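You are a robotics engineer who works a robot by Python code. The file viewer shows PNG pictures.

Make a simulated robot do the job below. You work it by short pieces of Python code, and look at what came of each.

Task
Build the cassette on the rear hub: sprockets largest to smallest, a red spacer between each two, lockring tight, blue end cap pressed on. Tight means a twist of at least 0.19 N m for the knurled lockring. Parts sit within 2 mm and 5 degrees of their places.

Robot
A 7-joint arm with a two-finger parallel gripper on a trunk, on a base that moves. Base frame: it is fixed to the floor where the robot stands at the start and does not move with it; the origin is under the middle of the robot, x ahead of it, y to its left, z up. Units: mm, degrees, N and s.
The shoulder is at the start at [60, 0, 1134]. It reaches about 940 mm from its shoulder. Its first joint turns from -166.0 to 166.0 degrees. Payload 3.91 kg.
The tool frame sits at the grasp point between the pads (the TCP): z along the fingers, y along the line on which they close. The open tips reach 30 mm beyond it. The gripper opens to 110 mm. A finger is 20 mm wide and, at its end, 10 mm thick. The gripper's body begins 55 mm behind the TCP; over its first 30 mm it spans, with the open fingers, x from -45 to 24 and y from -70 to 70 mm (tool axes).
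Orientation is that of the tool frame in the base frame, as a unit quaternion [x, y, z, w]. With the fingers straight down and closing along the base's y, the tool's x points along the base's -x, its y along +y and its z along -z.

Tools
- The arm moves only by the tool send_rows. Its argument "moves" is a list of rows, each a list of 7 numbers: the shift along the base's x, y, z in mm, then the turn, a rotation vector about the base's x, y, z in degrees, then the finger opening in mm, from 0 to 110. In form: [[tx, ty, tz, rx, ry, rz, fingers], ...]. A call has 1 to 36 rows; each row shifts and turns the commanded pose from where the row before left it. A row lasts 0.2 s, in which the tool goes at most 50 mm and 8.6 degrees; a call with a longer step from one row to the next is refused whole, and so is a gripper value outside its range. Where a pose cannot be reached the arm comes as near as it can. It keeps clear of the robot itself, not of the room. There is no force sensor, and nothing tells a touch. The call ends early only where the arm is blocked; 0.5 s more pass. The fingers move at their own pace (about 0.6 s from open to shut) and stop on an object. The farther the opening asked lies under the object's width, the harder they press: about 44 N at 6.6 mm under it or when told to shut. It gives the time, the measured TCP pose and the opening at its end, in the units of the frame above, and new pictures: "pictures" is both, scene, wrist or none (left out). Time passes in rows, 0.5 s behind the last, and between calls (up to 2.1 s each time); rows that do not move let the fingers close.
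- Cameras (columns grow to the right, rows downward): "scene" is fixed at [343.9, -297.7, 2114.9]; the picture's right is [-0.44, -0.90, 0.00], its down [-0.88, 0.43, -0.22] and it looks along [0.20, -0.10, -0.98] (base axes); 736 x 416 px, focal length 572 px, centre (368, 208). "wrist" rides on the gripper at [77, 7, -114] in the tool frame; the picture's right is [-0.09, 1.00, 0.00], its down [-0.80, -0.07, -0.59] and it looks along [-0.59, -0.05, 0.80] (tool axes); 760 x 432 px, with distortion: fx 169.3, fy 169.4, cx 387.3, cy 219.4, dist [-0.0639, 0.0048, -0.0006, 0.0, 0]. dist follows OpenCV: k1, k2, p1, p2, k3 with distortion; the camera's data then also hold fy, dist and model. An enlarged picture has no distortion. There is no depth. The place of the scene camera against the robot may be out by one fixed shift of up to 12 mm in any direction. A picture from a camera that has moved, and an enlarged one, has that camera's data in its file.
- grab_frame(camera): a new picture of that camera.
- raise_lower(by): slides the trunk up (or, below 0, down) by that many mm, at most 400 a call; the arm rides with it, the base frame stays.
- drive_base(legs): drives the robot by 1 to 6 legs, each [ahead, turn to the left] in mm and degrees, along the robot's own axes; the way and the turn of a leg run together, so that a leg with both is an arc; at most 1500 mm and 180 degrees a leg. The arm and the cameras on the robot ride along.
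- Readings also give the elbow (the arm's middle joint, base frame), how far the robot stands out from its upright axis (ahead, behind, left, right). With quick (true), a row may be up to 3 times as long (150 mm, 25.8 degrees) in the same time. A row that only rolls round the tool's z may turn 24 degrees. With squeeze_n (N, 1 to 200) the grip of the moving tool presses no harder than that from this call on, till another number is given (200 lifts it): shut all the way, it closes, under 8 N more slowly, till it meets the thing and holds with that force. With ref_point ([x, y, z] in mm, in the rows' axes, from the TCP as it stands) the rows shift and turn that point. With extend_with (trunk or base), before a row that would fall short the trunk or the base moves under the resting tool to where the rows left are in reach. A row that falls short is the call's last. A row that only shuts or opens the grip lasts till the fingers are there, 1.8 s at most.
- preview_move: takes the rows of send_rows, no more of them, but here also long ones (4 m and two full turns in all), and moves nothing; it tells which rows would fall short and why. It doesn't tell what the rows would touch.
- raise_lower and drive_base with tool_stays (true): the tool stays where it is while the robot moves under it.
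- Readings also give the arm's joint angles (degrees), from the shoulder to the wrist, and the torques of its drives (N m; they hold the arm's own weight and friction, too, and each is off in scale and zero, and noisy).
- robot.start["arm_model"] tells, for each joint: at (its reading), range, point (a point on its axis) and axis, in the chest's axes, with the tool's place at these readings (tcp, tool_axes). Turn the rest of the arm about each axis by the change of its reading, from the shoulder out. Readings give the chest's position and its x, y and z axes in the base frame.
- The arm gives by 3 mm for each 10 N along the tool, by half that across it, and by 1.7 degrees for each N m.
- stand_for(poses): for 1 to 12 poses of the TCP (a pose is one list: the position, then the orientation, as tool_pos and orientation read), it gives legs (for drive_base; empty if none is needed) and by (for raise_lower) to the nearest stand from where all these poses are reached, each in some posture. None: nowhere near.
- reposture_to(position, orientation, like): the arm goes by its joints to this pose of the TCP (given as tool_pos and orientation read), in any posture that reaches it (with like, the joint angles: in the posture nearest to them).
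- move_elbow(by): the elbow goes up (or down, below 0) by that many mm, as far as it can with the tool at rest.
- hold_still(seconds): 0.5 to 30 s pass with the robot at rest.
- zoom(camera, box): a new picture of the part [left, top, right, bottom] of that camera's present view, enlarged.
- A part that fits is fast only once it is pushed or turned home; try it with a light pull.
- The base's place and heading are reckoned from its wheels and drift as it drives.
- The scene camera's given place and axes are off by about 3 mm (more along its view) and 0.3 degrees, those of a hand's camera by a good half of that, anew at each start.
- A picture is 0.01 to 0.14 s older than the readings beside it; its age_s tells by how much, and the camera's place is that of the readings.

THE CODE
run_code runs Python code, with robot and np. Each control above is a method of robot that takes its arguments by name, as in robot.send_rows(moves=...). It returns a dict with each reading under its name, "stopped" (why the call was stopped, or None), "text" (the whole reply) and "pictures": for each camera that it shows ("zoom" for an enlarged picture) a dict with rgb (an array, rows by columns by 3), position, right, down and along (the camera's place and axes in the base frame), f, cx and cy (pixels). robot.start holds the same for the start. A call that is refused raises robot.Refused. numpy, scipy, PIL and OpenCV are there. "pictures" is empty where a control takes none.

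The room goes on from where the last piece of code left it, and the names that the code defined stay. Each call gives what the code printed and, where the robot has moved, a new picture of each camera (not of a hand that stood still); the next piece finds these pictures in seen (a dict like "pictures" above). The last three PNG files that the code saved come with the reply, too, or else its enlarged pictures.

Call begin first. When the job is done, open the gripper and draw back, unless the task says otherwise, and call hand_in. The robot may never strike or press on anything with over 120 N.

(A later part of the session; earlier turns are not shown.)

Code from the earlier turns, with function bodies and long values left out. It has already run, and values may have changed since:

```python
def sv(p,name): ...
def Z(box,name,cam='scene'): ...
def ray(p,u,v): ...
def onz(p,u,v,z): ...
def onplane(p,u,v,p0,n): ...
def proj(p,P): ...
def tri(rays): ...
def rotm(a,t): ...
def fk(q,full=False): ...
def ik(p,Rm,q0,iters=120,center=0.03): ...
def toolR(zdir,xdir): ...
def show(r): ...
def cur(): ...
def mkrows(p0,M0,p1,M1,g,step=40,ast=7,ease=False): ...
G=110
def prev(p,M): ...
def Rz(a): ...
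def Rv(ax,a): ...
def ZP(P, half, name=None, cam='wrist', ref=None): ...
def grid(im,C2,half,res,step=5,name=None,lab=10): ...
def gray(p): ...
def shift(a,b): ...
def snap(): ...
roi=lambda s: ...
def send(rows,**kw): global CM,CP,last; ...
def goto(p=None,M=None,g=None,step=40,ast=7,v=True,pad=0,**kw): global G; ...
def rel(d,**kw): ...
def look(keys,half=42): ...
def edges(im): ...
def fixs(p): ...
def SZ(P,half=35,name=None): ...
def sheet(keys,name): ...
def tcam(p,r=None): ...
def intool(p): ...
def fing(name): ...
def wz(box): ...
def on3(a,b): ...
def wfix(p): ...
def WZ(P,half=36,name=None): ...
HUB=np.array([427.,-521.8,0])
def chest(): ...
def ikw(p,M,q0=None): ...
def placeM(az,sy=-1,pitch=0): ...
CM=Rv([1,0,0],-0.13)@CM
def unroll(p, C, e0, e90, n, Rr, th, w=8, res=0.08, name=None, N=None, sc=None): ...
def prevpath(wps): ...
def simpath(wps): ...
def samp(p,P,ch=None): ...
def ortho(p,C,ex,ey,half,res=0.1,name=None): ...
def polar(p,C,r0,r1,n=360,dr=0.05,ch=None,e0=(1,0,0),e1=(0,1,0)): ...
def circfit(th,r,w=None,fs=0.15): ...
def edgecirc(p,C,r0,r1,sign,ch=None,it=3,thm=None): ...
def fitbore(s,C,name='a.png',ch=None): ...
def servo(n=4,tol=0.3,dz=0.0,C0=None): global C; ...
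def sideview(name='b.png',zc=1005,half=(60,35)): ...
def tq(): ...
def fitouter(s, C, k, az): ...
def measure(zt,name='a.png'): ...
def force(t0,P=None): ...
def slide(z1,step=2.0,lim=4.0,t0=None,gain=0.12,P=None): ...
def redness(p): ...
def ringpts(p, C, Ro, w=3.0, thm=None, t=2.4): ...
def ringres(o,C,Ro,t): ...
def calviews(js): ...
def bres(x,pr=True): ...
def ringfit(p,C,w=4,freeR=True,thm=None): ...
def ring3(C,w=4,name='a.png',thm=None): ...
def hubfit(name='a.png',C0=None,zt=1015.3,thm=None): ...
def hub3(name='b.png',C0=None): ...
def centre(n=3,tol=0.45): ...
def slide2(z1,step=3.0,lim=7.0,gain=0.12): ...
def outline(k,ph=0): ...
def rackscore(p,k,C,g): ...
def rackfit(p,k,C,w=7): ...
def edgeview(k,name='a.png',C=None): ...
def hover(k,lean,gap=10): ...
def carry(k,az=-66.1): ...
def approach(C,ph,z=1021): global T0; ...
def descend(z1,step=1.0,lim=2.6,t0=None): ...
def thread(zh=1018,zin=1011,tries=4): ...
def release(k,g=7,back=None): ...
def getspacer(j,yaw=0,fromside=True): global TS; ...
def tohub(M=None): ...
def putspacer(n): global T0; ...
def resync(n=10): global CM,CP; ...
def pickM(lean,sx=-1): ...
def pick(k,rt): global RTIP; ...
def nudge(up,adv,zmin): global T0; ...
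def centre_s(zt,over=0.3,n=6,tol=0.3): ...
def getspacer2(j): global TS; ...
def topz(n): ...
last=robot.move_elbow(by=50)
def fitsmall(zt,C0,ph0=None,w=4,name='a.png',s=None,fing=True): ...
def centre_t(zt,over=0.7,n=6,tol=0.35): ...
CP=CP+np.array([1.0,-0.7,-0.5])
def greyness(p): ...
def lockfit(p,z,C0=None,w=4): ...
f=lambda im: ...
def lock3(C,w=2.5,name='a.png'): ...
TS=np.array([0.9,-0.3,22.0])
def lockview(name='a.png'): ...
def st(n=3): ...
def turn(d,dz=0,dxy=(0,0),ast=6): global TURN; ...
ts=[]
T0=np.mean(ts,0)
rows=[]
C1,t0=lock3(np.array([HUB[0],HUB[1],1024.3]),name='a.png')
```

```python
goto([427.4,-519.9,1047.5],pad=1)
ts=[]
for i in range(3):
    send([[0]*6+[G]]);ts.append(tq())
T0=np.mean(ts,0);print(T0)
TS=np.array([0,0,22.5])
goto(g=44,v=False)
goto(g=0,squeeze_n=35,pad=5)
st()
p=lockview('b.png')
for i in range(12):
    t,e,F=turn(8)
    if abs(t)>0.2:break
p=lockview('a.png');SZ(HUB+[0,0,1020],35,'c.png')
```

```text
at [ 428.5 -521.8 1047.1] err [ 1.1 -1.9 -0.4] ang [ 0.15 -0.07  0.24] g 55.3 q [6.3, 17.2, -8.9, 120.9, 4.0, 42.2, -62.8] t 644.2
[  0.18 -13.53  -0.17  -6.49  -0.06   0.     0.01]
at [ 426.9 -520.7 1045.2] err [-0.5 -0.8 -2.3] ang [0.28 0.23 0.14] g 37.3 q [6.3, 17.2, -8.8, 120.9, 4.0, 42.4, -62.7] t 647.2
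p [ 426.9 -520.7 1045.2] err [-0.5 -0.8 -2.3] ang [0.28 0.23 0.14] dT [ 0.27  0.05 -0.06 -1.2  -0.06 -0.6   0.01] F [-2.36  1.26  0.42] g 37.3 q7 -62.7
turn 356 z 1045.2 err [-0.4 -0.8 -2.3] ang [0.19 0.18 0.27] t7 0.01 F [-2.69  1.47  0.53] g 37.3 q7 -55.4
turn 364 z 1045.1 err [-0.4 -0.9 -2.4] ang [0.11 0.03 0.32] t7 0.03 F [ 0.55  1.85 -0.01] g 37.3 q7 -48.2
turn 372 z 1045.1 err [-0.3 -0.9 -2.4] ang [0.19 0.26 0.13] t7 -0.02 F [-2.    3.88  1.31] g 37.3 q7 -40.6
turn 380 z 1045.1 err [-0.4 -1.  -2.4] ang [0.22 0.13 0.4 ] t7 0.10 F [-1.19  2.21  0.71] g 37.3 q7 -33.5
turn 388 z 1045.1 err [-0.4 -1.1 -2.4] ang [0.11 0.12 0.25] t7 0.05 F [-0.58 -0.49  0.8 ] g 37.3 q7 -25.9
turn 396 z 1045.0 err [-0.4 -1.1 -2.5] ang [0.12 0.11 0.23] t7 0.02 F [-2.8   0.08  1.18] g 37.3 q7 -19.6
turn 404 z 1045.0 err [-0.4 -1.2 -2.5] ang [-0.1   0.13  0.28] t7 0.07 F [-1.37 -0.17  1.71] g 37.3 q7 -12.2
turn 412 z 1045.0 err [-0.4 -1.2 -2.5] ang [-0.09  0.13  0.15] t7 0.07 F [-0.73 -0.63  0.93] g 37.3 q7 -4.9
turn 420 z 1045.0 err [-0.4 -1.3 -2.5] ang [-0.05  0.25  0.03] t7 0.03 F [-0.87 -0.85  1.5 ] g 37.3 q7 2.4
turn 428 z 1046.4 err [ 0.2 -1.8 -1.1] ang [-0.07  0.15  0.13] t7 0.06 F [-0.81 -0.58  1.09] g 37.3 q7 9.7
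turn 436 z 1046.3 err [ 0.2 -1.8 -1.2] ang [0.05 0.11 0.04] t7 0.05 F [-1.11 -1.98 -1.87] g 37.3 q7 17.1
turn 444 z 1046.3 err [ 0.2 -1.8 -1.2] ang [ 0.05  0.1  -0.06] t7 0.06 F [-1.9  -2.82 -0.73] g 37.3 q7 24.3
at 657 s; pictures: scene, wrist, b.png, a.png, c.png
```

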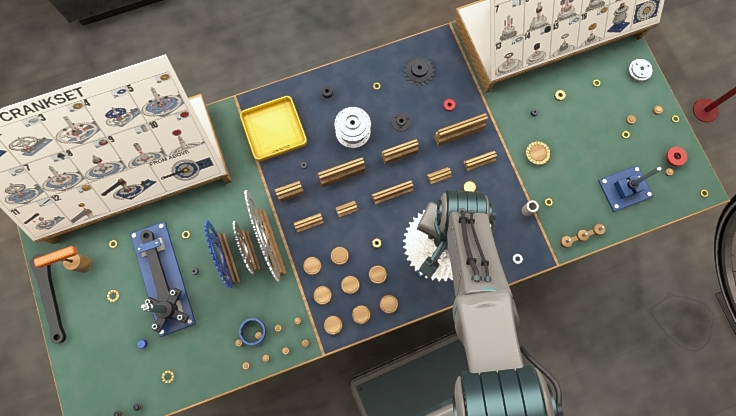

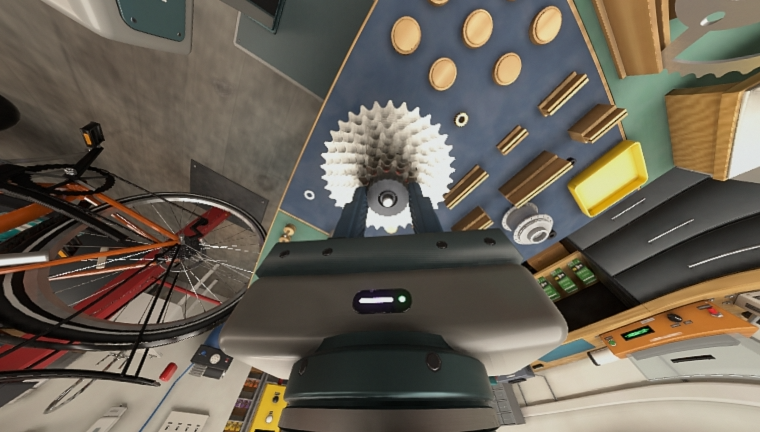

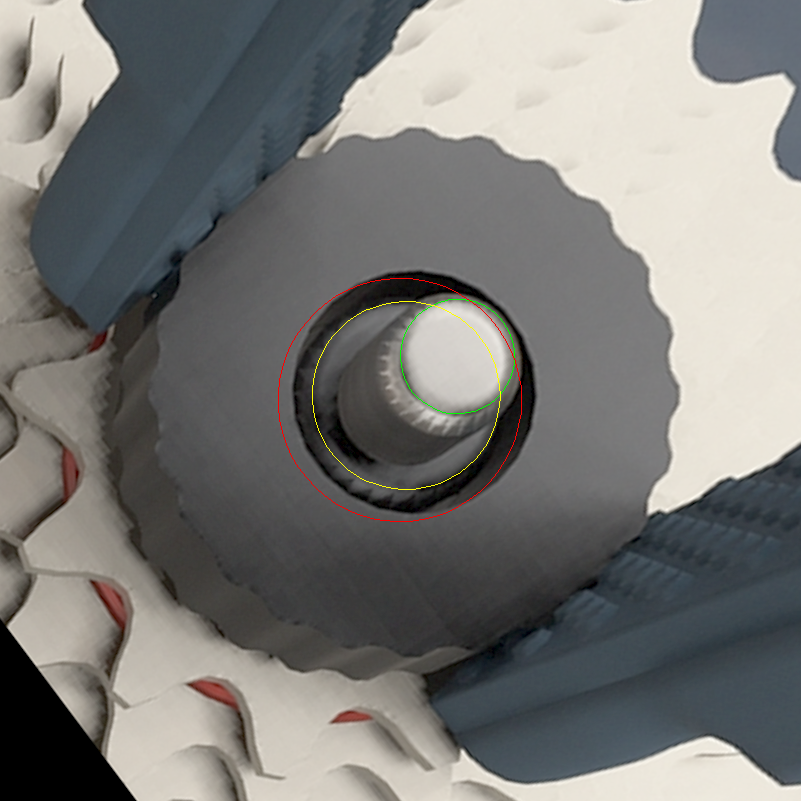

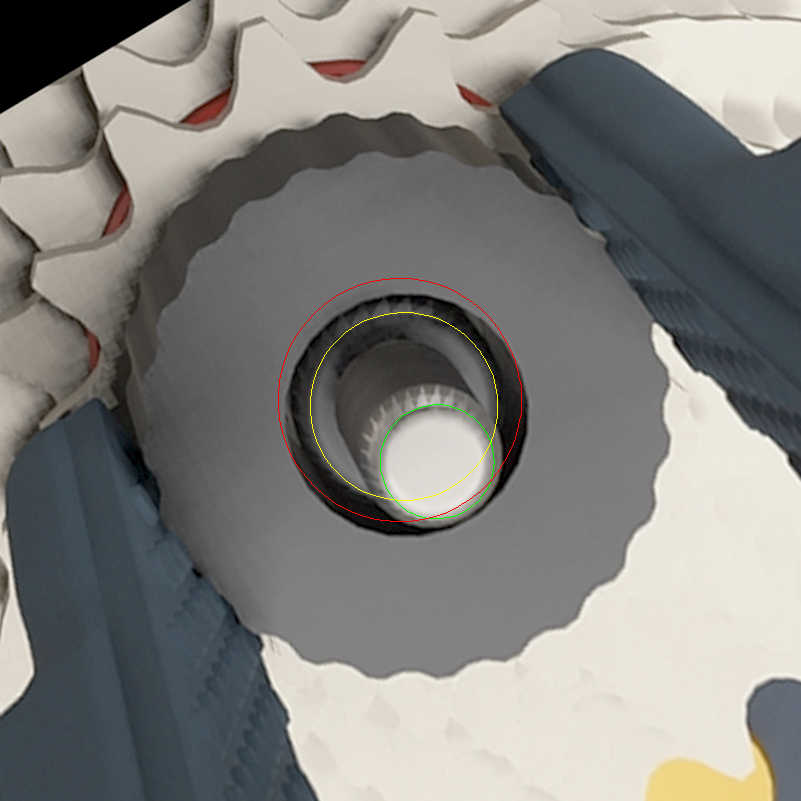

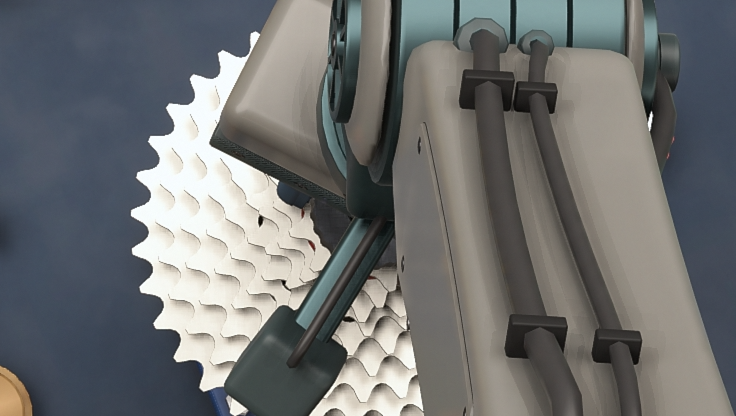

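```python
for i in range(18):
    if last['joint angles'][6]>152:break
    t,e,F=turn(8)
    if abs(t)>0.2:break
p=lockview('a.png');SZ(HUB+[0,0,1020],35,'c.png')
```

```text
turn 452 z 1046.3 err [ 0.1 -1.9 -1.2] ang [-0.04  0.16  0.2 ] t7 0.05 F [-3.52 -2.   -1.19] g 37.3 q7 31.3
turn 460 z 1046.3 err [ 0.  -2.  -1.2] ang [0.07 0.09 0.25] t7 0.07 F [-4.65 -1.74 -0.15] g 37.3 q7 38.3
turn 468 z 1046.3 err [ 0.  -2.  -1.2] ang [0.   0.   0.07] t7 0.07 F [-2.97 -1.81  0.22] g 37.3 q7 45.6
turn 476 z 1046.2 err [-0.1 -2.  -1.3] ang [ 0.08  0.08 -0.05] t7 0.05 F [-3.47 -2.16  0.76] g 37.3 q7 52.7
turn 484 z 1046.2 err [-0.2 -2.  -1.3] ang [0.08 0.08 0.  ] t7 0.07 F [-3.49 -2.48  0.26] g 37.3 q7 59.8
turn 492 z 1046.2 err [-0.3 -2.  -1.3] ang [0.09 0.07 0.21] t7 0.06 F [-4.83 -1.42  2.15] g 37.3 q7 66.7
turn 500 z 1045.9 err [-0.2 -1.1 -1.6] ang [ 0.   -0.   -0.06] t7 0.04 F [-4.89 -1.64  2.7 ] g 37.3 q7 73.8
turn 508 z 1045.8 err [-0.3 -1.1 -1.7] ang [-0.1  -0.06  0.15] t7 0.08 F [-3.82 -1.17  1.34] g 37.3 q7 80.9
turn 516 z 1045.9 err [-0.3 -1.  -1.6] ang [-0.1  -0.05  0.3 ] t7 0.03 F [-2.59 -0.74 -3.23] g 37.3 q7 87.7
turn 524 z 1045.9 err [-0.3 -0.9 -1.6] ang [-0.15  0.06  0.2 ] t7 0.05 F [-3.02 -1.65 -3.24] g 37.3 q7 94.8
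turn 532 z 1045.8 err [-0.4 -0.8 -1.7] ang [-0.29  0.14  0.11] t7 0.05 F [-3.6  -2.39 -3.38] g 37.3 q7 101.7
turn 540 z 1045.8 err [-0.4 -0.8 -1.7] ang [-0.11 -0.03  0.21] t7 0.10 F [-3.83 -1.29 -2.09] g 37.3 q7 108.2
turn 548 z 1045.8 err [-0.4 -0.8 -1.7] ang [-0.11 -0.02  0.2 ] t7 0.09 F [-4.84 -1.52 -1.27] g 37.3 q7 114.3
turn 556 z 1045.8 err [-0.4 -0.7 -1.7] ang [-0.37  0.19 -0.03] t7 0.03 F [-3.67 -2.5  -3.8 ] g 37.3 q7 121.2
turn 564 z 1045.8 err [-0.4 -0.6 -1.7] ang [-0.11 -0.01  0.6 ] t7 0.04 F [-3.05  0.86 -3.28] g 37.3 q7 127.3
turn 572 z 1045.8 err [-0.4 -0.6 -1.7] ang [0.   0.11 0.47] t7 0.09 F [-2.97 -0.6  -3.96] g 37.3 q7 133.9
turn 580 z 1046.5 err [-0.3 -0.6 -1. ] ang [-0.09  0.24  0.43] t7 0.08 F [-2.66  0.25 -5.33] g 37.3 q7 140.6
turn 588 z 1046.5 err [-0.3 -0.6 -1. ] ang [0.04 0.23 0.47] t7 0.09 F [-2.99  2.97 -4.66] g 37.3 q7 147.0
at 670 s; pictures: scene, wrist, a.png, c.png
```

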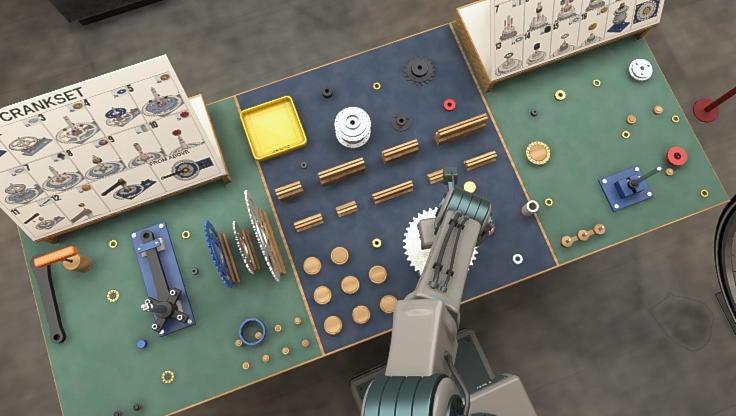

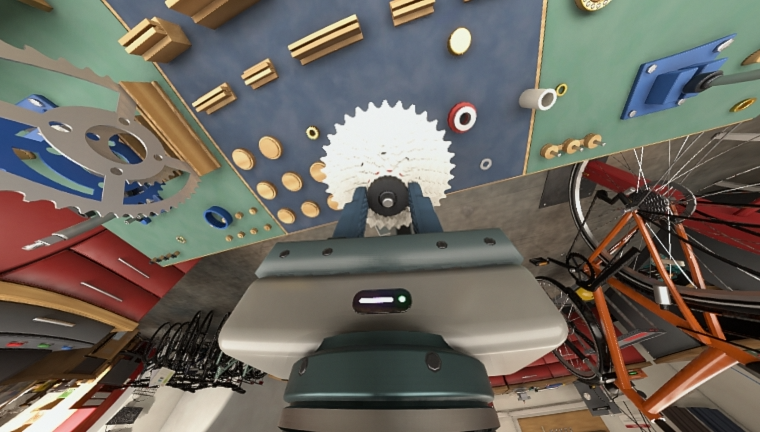

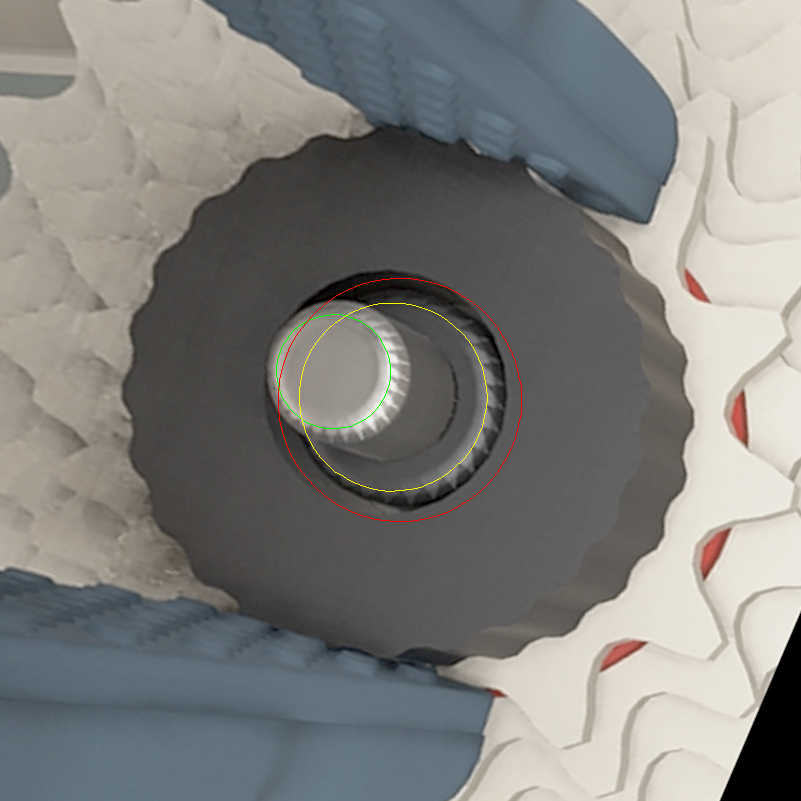

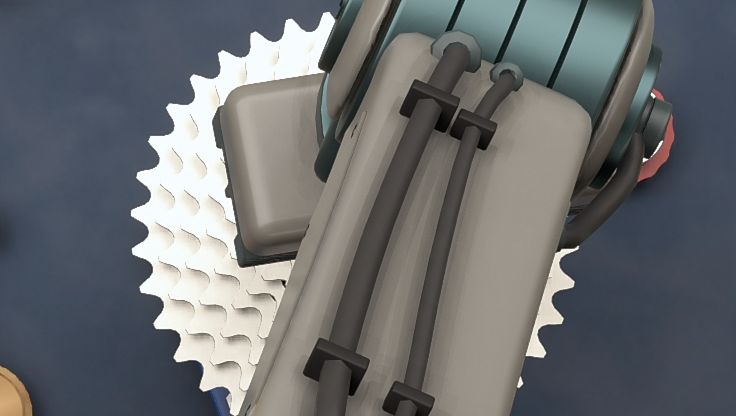

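```python
def regrip(back=260,z=1047.8):
    global T0
    goto(g=56,pad=2,v=False)
    rel([0,0,10],v=False)
    n=int(round(back/13))
    send([[0,0,0,0,0,back/n,G]]*n)
    goto([427.2,-520.0,z],pad=1)
    goto(g=44,v=False,pad=1)
    ts=[]
    for i in range(3):
        send([[0]*6+[G]]);ts.append(tq())
    T0=np.mean(ts,0)
    goto(g=0,squeeze_n=35,pad=5);st(2)
regrip(290)
for i in range(22):
    if last['joint angles'][6]>152:break
    t,e,F=turn(8)
    if abs(t)>0.17:break
p=lockview('a.png');SZ(HUB+[0,0,1020],35,'c.png')
```

```text
at [ 429.  -522.3 1048.9] err [ 1.8 -2.3  1.1] ang [ 0.08  0.08 -0.08] g 55.4 q [10.8, 16.9, -3.8, 121.0, 1.7, 42.3, -110.3] t 677.0
at [ 428.7 -522.  1048.7] err [ 1.5 -2.   0.9] ang [-0.   -0.   -0.24] g 37.4 q [10.7, 16.9, -3.8, 121.0, 1.6, 42.3, -110.3] t 680.2
p [ 428.7 -522.  1048.7] err [ 1.5 -2.   0.9] ang [-0.   -0.   -0.24] dT [-0.13  0.04  0.07 -0.07 -0.01 -0.06 -0.03] F [-0.26  0.07  0.2 ] g 37.4 q7 -110.3
turn 596 z 1048.7 err [ 1.5 -2.   0.9] ang [-0.   -0.    0.14] t7 0.05 F [-1.77  1.1   0.38] g 37.4 q7 -103.1
turn 604 z 1048.6 err [ 1.5 -2.   0.8] ang [0.02 0.16 0.01] t7 0.00 F [-2.54  0.47 -0.66] g 37.4 q7 -95.6
turn 612 z 1048.6 err [ 1.4 -2.   0.8] ang [0.19 0.13 0.28] t7 0.07 F [-3.59  1.08  0.65] g 37.4 q7 -88.5
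turn 620 z 1048.6 err [ 1.4 -2.   0.8] ang [0.14 0.21 0.2 ] t7 0.07 F [-3.61  1.11  0.2 ] g 37.4 q7 -80.9
turn 628 z 1048.6 err [ 1.3 -2.   0.8] ang [0.   0.26 0.1 ] t7 0.05 F [-2.6   0.15 -0.89] g 37.4 q7 -73.4
turn 636 z 1048.6 err [ 1.3 -1.9  0.8] ang [ 0.17  0.19 -0.12] t7 0.04 F [-3.98  2.17  0.4 ] g 37.4 q7 -65.9
turn 644 z 1047.7 err [ 0.9 -1.4 -0.1] ang [0.04 0.25 0.3 ] t7 0.01 F [-0.67  0.68 -2.73] g 37.4 q7 -58.8
turn 652 z 1047.7 err [ 0.9 -1.4 -0.1] ang [0.17 0.28 0.43] t7 0.08 F [-0.82 -0.69 -5.66] g 37.4 q7 -51.5
turn 660 z 1047.7 err [ 0.8 -1.3 -0.1] ang [0.23 0.04 0.45] t7 0.09 F [-1.63 -0.34 -3.23] g 37.4 q7 -44.2
turn 668 z 1047.7 err [ 0.8 -1.3 -0.1] ang [0.2  0.25 0.23] t7 0.07 F [-3.03  1.08 -2.99] g 37.4 q7 -36.9
turn 676 z 1047.7 err [ 0.9 -1.2 -0.1] ang [-0.01  0.23  0.31] t7 -0.06 F [-3.83  0.94 -2.17] g 37.4 q7 -29.3
turn 684 z 1047.6 err [ 0.8 -1.2 -0.2] ang [ 0.11 -0.    0.17] t7 0.05 F [-2.67  0.77 -2.73] g 37.4 q7 -22.1
turn 692 z 1047.6 err [ 0.9 -1.2 -0.2] ang [0.25 0.2  0.13] t7 -0.01 F [-2.9   1.07 -2.89] g 37.4 q7 -14.7
turn 700 z 1047.6 err [ 0.9 -1.1 -0.2] ang [0.27 0.19 0.15] t7 0.05 F [-2.94  0.77 -2.81] g 37.4 q7 -7.4
turn 708 z 1047.6 err [ 1.  -1.1 -0.2] ang [0.39 0.14 0.06] t7 0.05 F [-3.76  0.55 -4.96] g 37.4 q7 -0.1
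turn 716 z 1047.6 err [ 1.  -1.  -0.2] ang [0.04 0.11 0.05] t7 0.04 F [-2.99  0.23 -5.3 ] g 37.4 q7 7.5
turn 724 z 1047.6 err [ 1.  -1.  -0.2] ang [ 0.19  0.17 -0.01] t7 0.03 F [-2.84  1.73 -2.81] g 37.4 q7 13.6
turn 732 z 1047.6 err [ 1.1 -1.  -0.2] ang [0.1  0.21 0.35] t7 0.06 F [-2.64  0.49 -3.56] g 37.4 q7 20.5
turn 740 z 1047.6 err [ 1.1 -1.  -0.2] ang [0.37 0.18 0.3 ] t7 0.06 F [-2.09  2.32 -5.2 ] g 37.4 q7 27.6
turn 748 z 1047.6 err [ 1.1 -0.9 -0.2] ang [0.16 0.03 0.22] t7 0.10 F [-3.31  0.99 -4.65] g 37.4 q7 34.8
turn 756 z 1047.6 err [ 1.2 -1.  -0.2] ang [0.28 0.36 0.36] t7 0.08 F [-2.32  3.29 -5.68] g 37.4 q7 41.7
turn 764 z 1047.6 err [ 1.2 -0.9 -0.2] ang [0.15 0.17 0.3 ] t7 0.11 F [-3.48  1.48 -3.29] g 37.4 q7 49.0
at 697 s; pictures: scene, wrist, a.png, c.png
```

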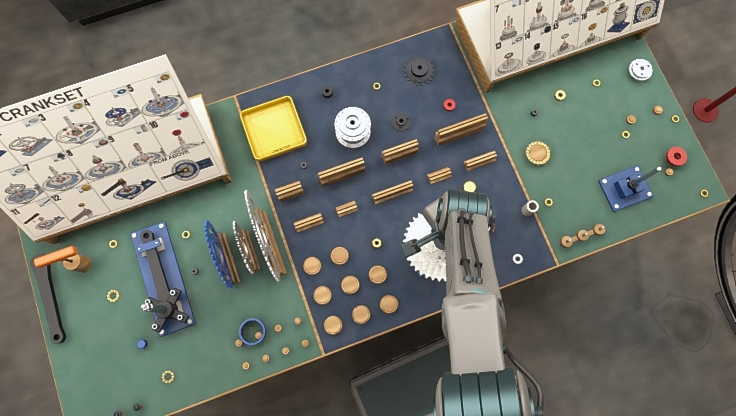

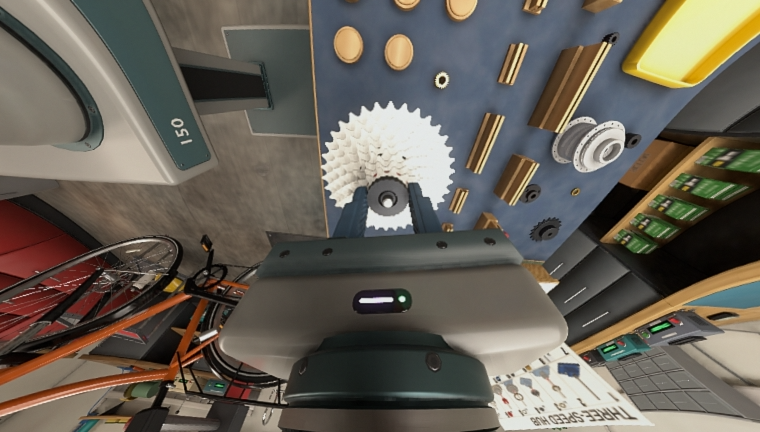

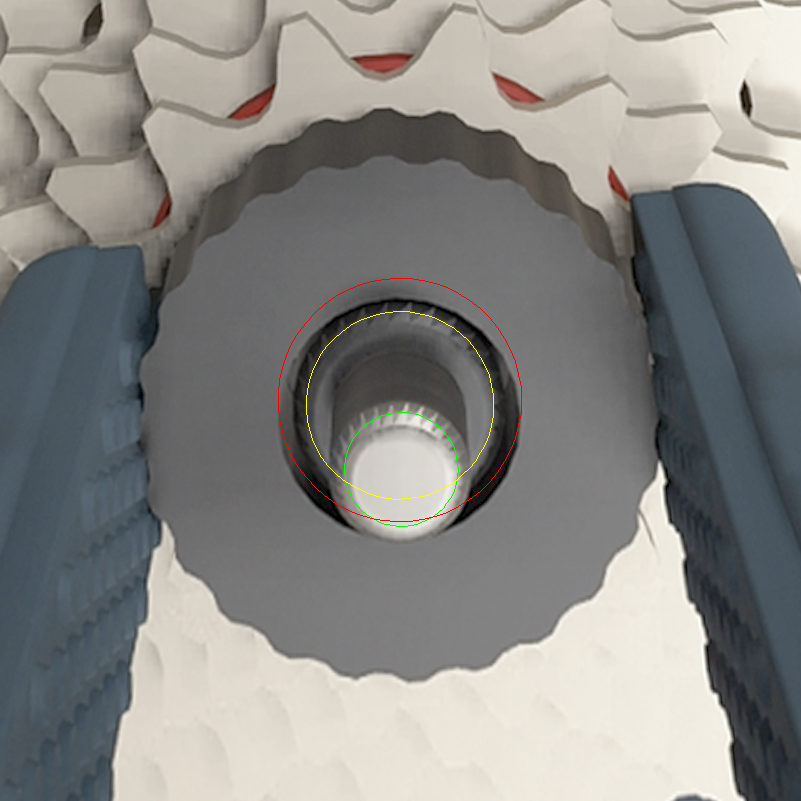

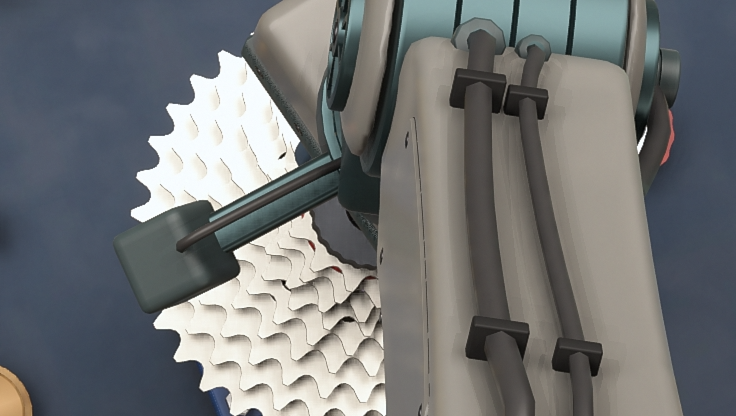

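```python
rel([0.4,-0.2,-0.9],v=False)
for i in range(16):
    if last['joint angles'][6]>148:break
    t,e,F=turn(8)
    if abs(t)>0.17:break
p=lockview('a.png');SZ(HUB+[0,0,1020],35,'c.png')
```

```text
turn 772 z 1047.5 err [ 0.9 -0.8  0.6] ang [0.33 0.16 0.19] t7 0.04 F [-3.75  1.37 -0.16] g 37.4 q7 56.0
turn 780 z 1047.5 err [ 0.9 -0.8  0.6] ang [0.43 0.21 0.32] t7 0.03 F [-2.93  0.91 -4.56] g 37.4 q7 63.1
turn 788 z 1047.5 err [ 0.9 -0.8  0.6] ang [0.44 0.18 0.  ] t7 0.03 F [-3.04  0.91 -5.44] g 37.4 q7 70.1
turn 796 z 1047.5 err [ 0.9 -0.8  0.6] ang [ 0.41 -0.01  0.06] t7 0.01 F [-3.83  1.77 -2.91] g 37.4 q7 77.0
turn 804 z 1047.5 err [ 0.9 -0.8  0.6] ang [0.2  0.11 0.25] t7 0.08 F [-3.07  1.23 -4.53] g 37.4 q7 83.7
turn 812 z 1047.4 err [ 0.9 -0.8  0.5] ang [ 0.15 -0.06  0.2 ] t7 0.06 F [-3.49  0.86 -4.72] g 37.4 q7 90.6
turn 820 z 1047.4 err [ 1.  -0.9  0.5] ang [ 0.15 -0.07  0.18] t7 0.03 F [-4.14  1.45 -1.66] g 37.4 q7 97.4
turn 828 z 1047.4 err [ 1.  -0.9  0.5] ang [ 0.25 -0.05  0.1 ] t7 0.01 F [-3.08  1.5  -5.34] g 37.4 q7 104.2
turn 836 z 1047.4 err [ 1.  -1.   0.5] ang [0.22 0.05 0.09] t7 0.08 F [-3.98  0.84 -6.45] g 37.4 q7 110.0
turn 844 z 1047.3 err [ 1.  -1.   0.4] ang [0.23 0.03 0.04] t7 0.04 F [-3.75  1.42 -7.04] g 37.4 q7 116.6
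turn 852 z 1047.0 err [ 0.4 -1.3  0.1] ang [0.22 0.13 0.1 ] t7 0.08 F [-2.93  1.21 -7.74] g 37.4 q7 123.3
turn 860 z 1047.0 err [ 0.4 -1.4  0.1] ang [0.34 0.11 0.07] t7 0.04 F [ -3.28   0.65 -11.39] g 37.4 q7 129.9
turn 868 z 1047.0 err [ 0.4 -1.4  0.1] ang [0.35 0.09 0.04] t7 0.03 F [-4.28  1.35 -7.2 ] g 37.4 q7 136.4
turn 876 z 1047.0 err [ 0.4 -1.4  0.1] ang [0.37 0.18 0.09] t7 0.02 F [-4.45  1.55 -9.  ] g 37.4 q7 142.9
turn 884 z 1047.0 err [ 0.4 -1.5  0.1] ang [ 0.34 -0.07  0.06] t7 0.04 F [ -2.36   0.65 -10.9 ] g 37.4 q7 149.5
at 708 s; pictures: scene, wrist, a.png, c.png
```

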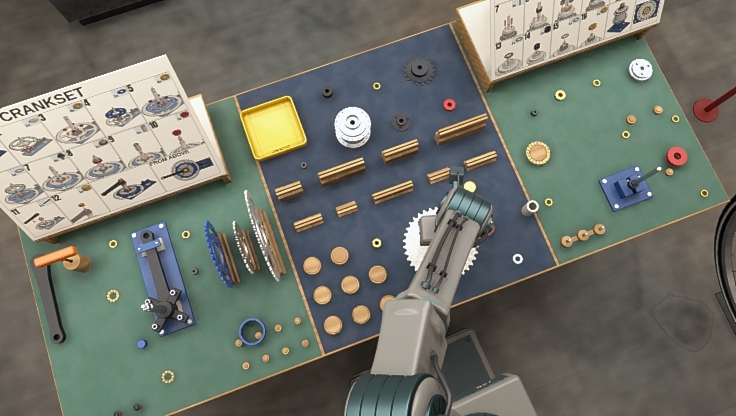

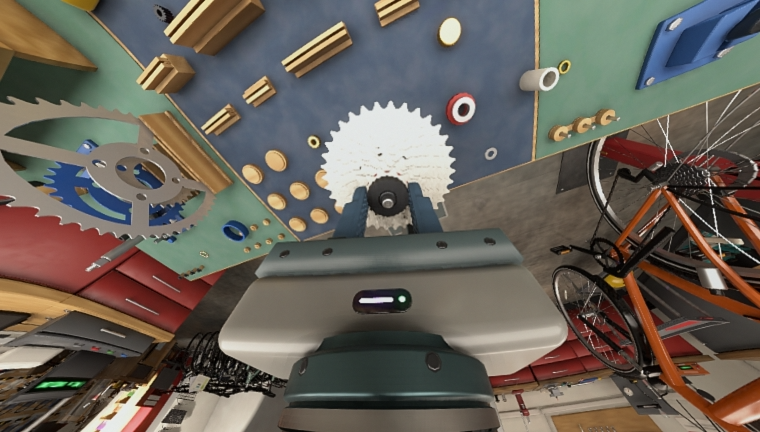

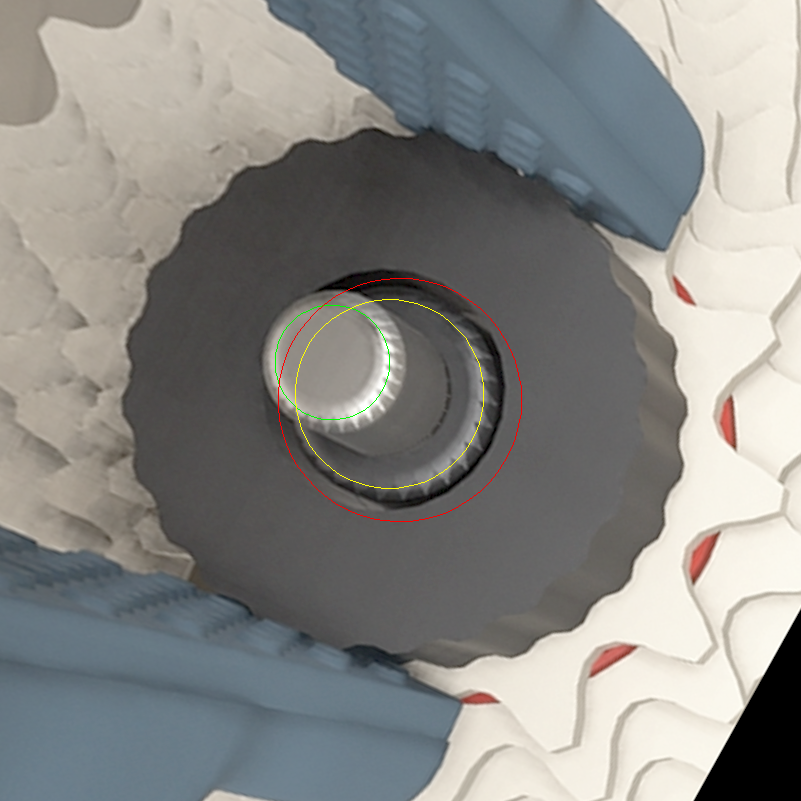

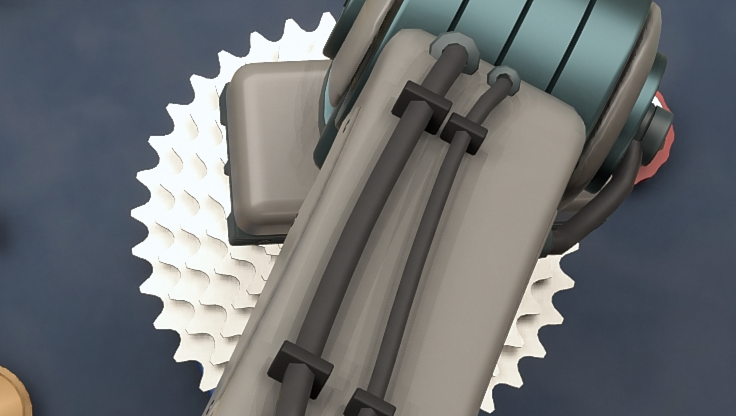

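```python
regrip(290,1047.6)
p=lockview('b.png')
for i in range(22):
    if last['joint angles'][6]>152:break
    t,e,F=turn(8,dz=-0.02)
    if abs(t)>0.17:break
p=lockview('a.png');SZ(HUB+[0,0,1020],35,'c.png')
```

```text
at [ 427.9 -521.8 1046.7] err [ 0.7 -1.8 -0.9] ang [-0.16  0.01  0.  ] g 55.5 q [8.7, 16.8, -6.1, 121.2, 2.5, 42.0, -105.2] t 715.7
at [ 427.2 -521.3 1046.2] err [ 0.  -1.3 -1.4] ang [0.01 0.16 0.17] g 37.8 q [8.7, 16.9, -6.0, 121.0, 2.5, 42.3, -105.2] t 719.0
p [ 427.2 -521.3 1046.2] err [ 0.  -1.3 -1.4] ang [0.01 0.16 0.17] dT [-0.01 -0.06 -0.11 -1.12  0.04 -0.58  0.01] F [-2.49  0.64  0.37] g 37.8 q7 -105.2
turn 892 z 1046.1 err [ 0.   -1.3  -1.48] ang [-0.07  0.09  0.28] t7 0.03 F [-0.89 -0.46  0.56] g 37.8 q7 -97.9
turn 900 z 1046.1 err [ 0.   -1.3  -1.46] ang [-0.07  0.09  0.26] t7 0.05 F [-2.75  0.57  0.06] g 37.8 q7 -90.6
turn 908 z 1046.1 err [ 0.1  -1.3  -1.44] ang [0.04 0.16 0.15] t7 0.03 F [-2.46  0.47  0.09] g 37.8 q7 -83.2
turn 916 z 1046.1 err [ 0.   -1.3  -1.42] ang [0.05 0.15 0.2 ] t7 0.02 F [-1.77  2.54  0.73] g 37.8 q7 -75.9
turn 924 z 1046.1 err [ 0.  -1.4 -1.4] ang [0.11 0.04 0.2 ] t7 0.08 F [-1.83  2.38  0.08] g 37.8 q7 -68.5
turn 932 z 1046.0 err [ 0.1  -1.3  -1.48] ang [-0.04  0.11  0.22] t7 0.05 F [-2.3  -0.23 -2.3 ] g 37.8 q7 -61.0
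turn 940 z 1046.0 err [ 0.1  -1.4  -1.46] ang [0.08 0.14 0.21] t7 0.04 F [-2.07  0.93  0.86] g 37.8 q7 -53.6
turn 948 z 1046.0 err [ 0.   -1.4  -1.44] ang [-0.02  0.11  0.2 ] t7 0.09 F [ 0.59  1.92 -0.63] g 37.8 q7 -46.4
turn 956 z 1046.0 err [ 0.   -1.3  -1.42] ang [0.1  0.13 0.19] t7 0.08 F [ 0.2  -0.04  0.05] g 37.8 q7 -39.0
turn 964 z 1045.9 err [ 0.  -1.4 -1.5] ang [0.11 0.01 0.26] t7 0.08 F [0.74 1.43 0.89] g 37.8 q7 -31.8
turn 972 z 1045.9 err [ 0.   -1.3  -1.48] ang [0.   0.11 0.35] t7 0.02 F [-0.42 -1.05  0.44] g 37.8 q7 -25.4
turn 980 z 1045.9 err [ 0.   -1.4  -1.46] ang [0.12 0.1  0.2 ] t7 0.04 F [-0.49 -0.34  0.6 ] g 37.8 q7 -18.0
turn 988 z 1045.9 err [ 0.   -1.4  -1.44] ang [0.13 0.09 0.11] t7 0.01 F [0.69 1.07 0.91] g 37.8 q7 -10.8
turn 996 z 1045.9 err [ 0.   -1.4  -1.42] ang [ 0.14  0.09 -0.05] t7 0.02 F [-0.44 -0.58  0.99] g 37.8 q7 -3.3
turn 1004 z 1045.8 err [ 0.  -1.4 -1.5] ang [ 0.11 -0.03  0.11] t7 0.11 F [-0.18 -0.64  1.72] g 37.8 q7 3.9
turn 1012 z 1045.8 err [ 0.   -1.4  -1.48] ang [ 0.11 -0.04 -0.15] t7 0.05 F [-0.53 -0.62  1.5 ] g 37.8 q7 11.1
turn 1020 z 1045.8 err [ 0.   -1.4  -1.46] ang [ 0.15  0.06 -0.01] t7 0.05 F [1.34 1.57 0.01] g 37.8 q7 18.1
turn 1028 z 1045.8 err [ 0.   -1.4  -1.44] ang [ 0.1  -0.06  0.15] t7 0.08 F [ 0.05 -0.41  0.04] g 37.8 q7 25.3
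turn 1036 z 1045.7 err [ 0.   -1.4  -1.52] ang [ 0.19 -0.13 -0.03] t7 0.04 F [-0.02  0.13  0.72] g 37.8 q7 32.5
turn 1044 z 1045.7 err [ 0.  -1.4 -1.5] ang [ 0.09 -0.07 -0.01] t7 0.05 F [-0.44 -0.21  0.96] g 37.8 q7 39.7
turn 1052 z 1045.7 err [ 0.   -1.4  -1.48] ang [ 0.09 -0.08  0.  ] t7 0.02 F [-0.37 -0.01 -3.03] g 37.8 q7 46.7
turn 1060 z 1045.7 err [ 0.   -1.4  -1.46] ang [ 0.16 -0.    0.14] t7 0.06 F [-2.61  0.37 -3.99] g 37.8 q7 53.4
at 736 s; pictures: scene, wrist, b.png, a.png, c.png
```

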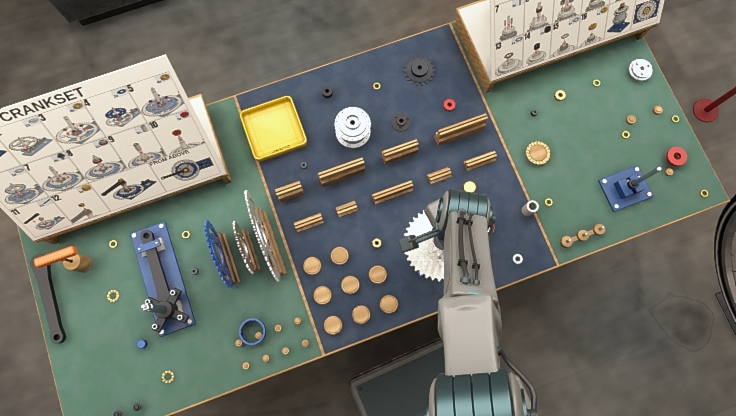

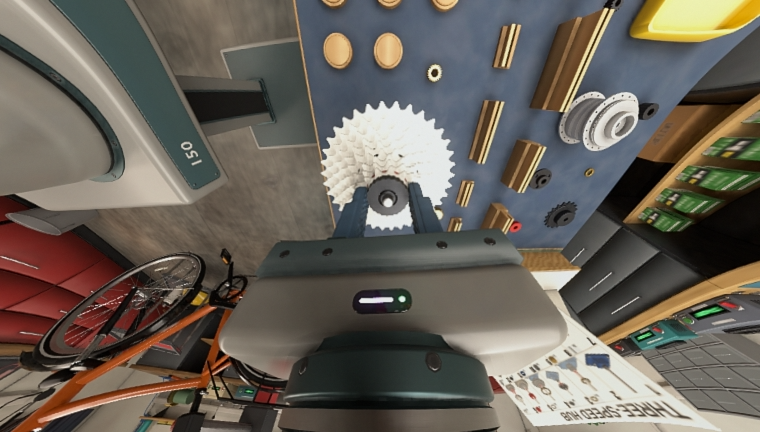

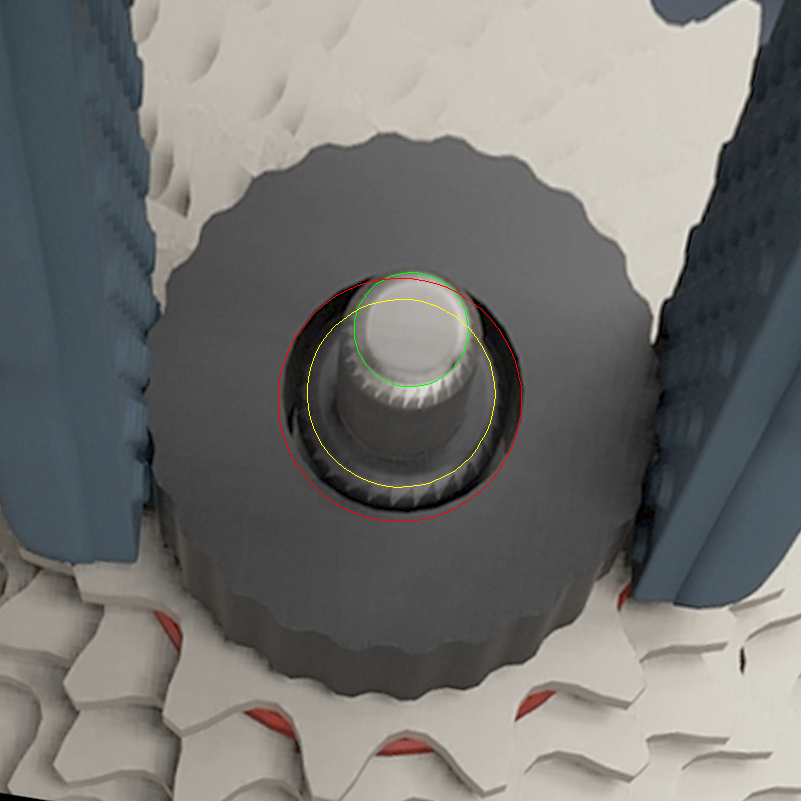

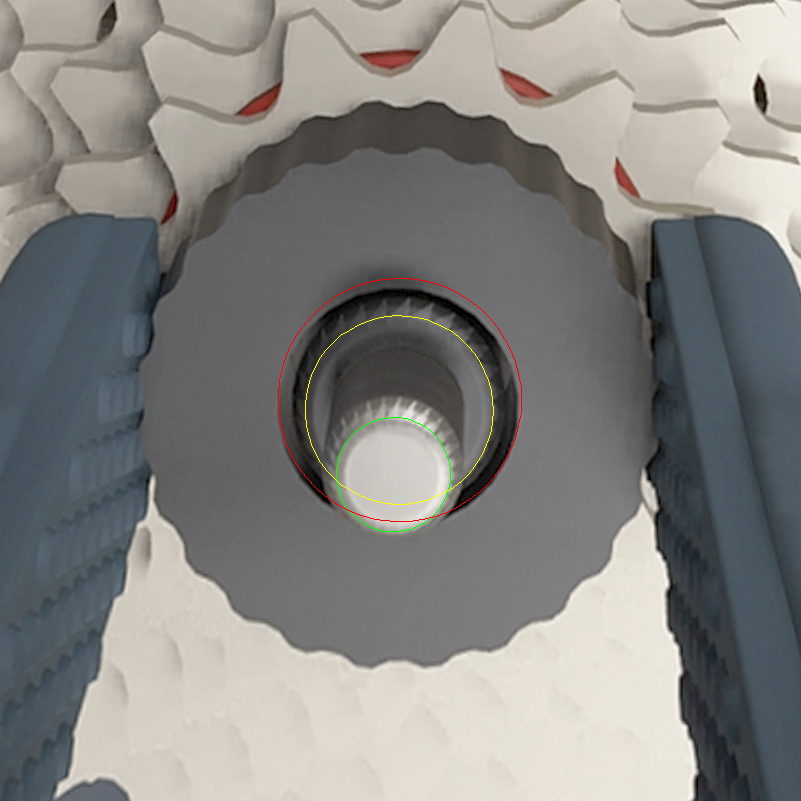

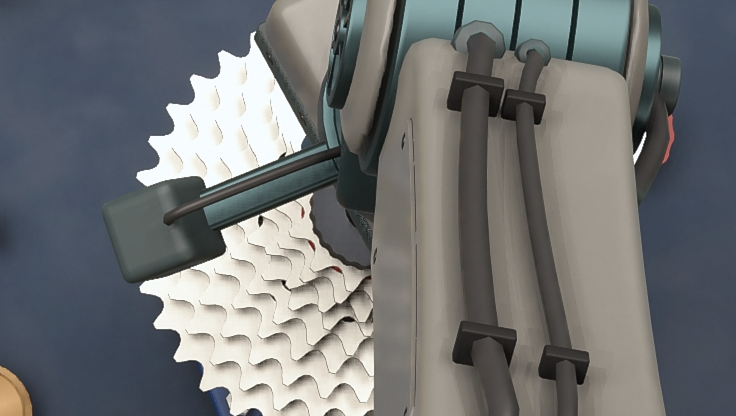

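```python
for i in range(16):
    if last['joint angles'][6]>148:break
    t,e,F=turn(7,dz=-0.02)
    if abs(t)>0.17:break
p=lockview('a.png');SZ(HUB+[0,0,1020],35,'c.png')
```

```text
turn 1067 z 1045.7 err [ 0.   -1.4  -1.44] ang [0.09 0.08 0.33] t7 0.05 F [-3.24  1.33 -4.77] g 37.8 q7 59.6
turn 1074 z 1045.7 err [ 0.   -1.4  -1.42] ang [ 0.16 -0.02 -0.08] t7 0.06 F [-2.24 -0.18 -6.84] g 37.8 q7 65.9
turn 1081 z 1046.5 err [ 0.7 -2.1 -0.6] ang [0.19 0.13 0.36] t7 0.07 F [-3.36  0.92 -4.33] g 37.8 q7 70.6
turn 1088 z 1046.5 err [ 0.7  -2.1  -0.58] ang [ 0.16 -0.04  0.31] t7 0.07 F [-1.89 -0.24 -6.39] g 37.8 q7 76.7
turn 1095 z 1046.5 err [ 0.7  -2.1  -0.56] ang [ 0.   -0.    0.07] t7 0.02 F [-1.04  0.06 -7.5 ] g 37.8 q7 82.6
turn 1102 z 1046.5 err [ 0.6  -2.1  -0.54] ang [ 0.15 -0.06  0.2 ] t7 0.07 F [-0.54 -0.14 -8.57] g 37.8 q7 88.6
turn 1109 z 1046.5 err [ 0.7  -2.1  -0.52] ang [ 0.04 -0.11  0.16] t7 0.10 F [-4.19  1.25 -6.53] g 37.8 q7 94.5
turn 1116 z 1046.4 err [ 0.7 -2.1 -0.6] ang [ 0.14 -0.08  0.13] t7 0.06 F [-1.02 -0.41 -8.17] g 37.8 q7 100.3
turn 1123 z 1046.4 err [ 0.7  -2.1  -0.58] ang [0.11 0.03 0.26] t7 0.04 F [-3.51  1.15 -9.08] g 37.8 q7 106.1
turn 1130 z 1046.4 err [ 0.7  -2.   -0.56] ang [-0.11 -0.02  0.34] t7 0.05 F [-2.24  0.44 -8.1 ] g 37.8 q7 111.9
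turn 1137 z 1046.4 err [ 0.7  -2.   -0.54] ang [ 0.   -0.    0.39] t7 0.08 F [-3.13  0.25 -9.52] g 37.8 q7 117.6
turn 1144 z 1046.4 err [ 0.8  -2.   -0.52] ang [-0.01  0.11  0.49] t7 0.10 F [ -3.2    1.27 -10.22] g 37.8 q7 123.3
turn 1151 z 1046.4 err [ 0.8 -2.  -0.5] ang [0.   0.23 0.15] t7 0.03 F [ -3.42   1.69 -10.85] g 37.8 q7 129.4
turn 1158 z 1046.4 err [ 0.8  -2.   -0.48] ang [-0.09  0.35  0.28] t7 0.07 F [ -3.83   1.79 -11.36] g 37.8 q7 135.0
turn 1165 z 1046.4 err [ 0.8  -2.   -0.46] ang [0.02 0.11 0.24] t7 0.10 F [ -4.08  -0.73 -13.59] g 37.8 q7 140.7
turn 1172 z 1046.4 err [ 0.9  -2.1  -0.44] ang [0.07 0.34 0.29] t7 0.03 F [ -4.22   0.08 -15.66] g 37.8 q7 146.4
at 748 s; pictures: scene, wrist, a.png, c.png
```

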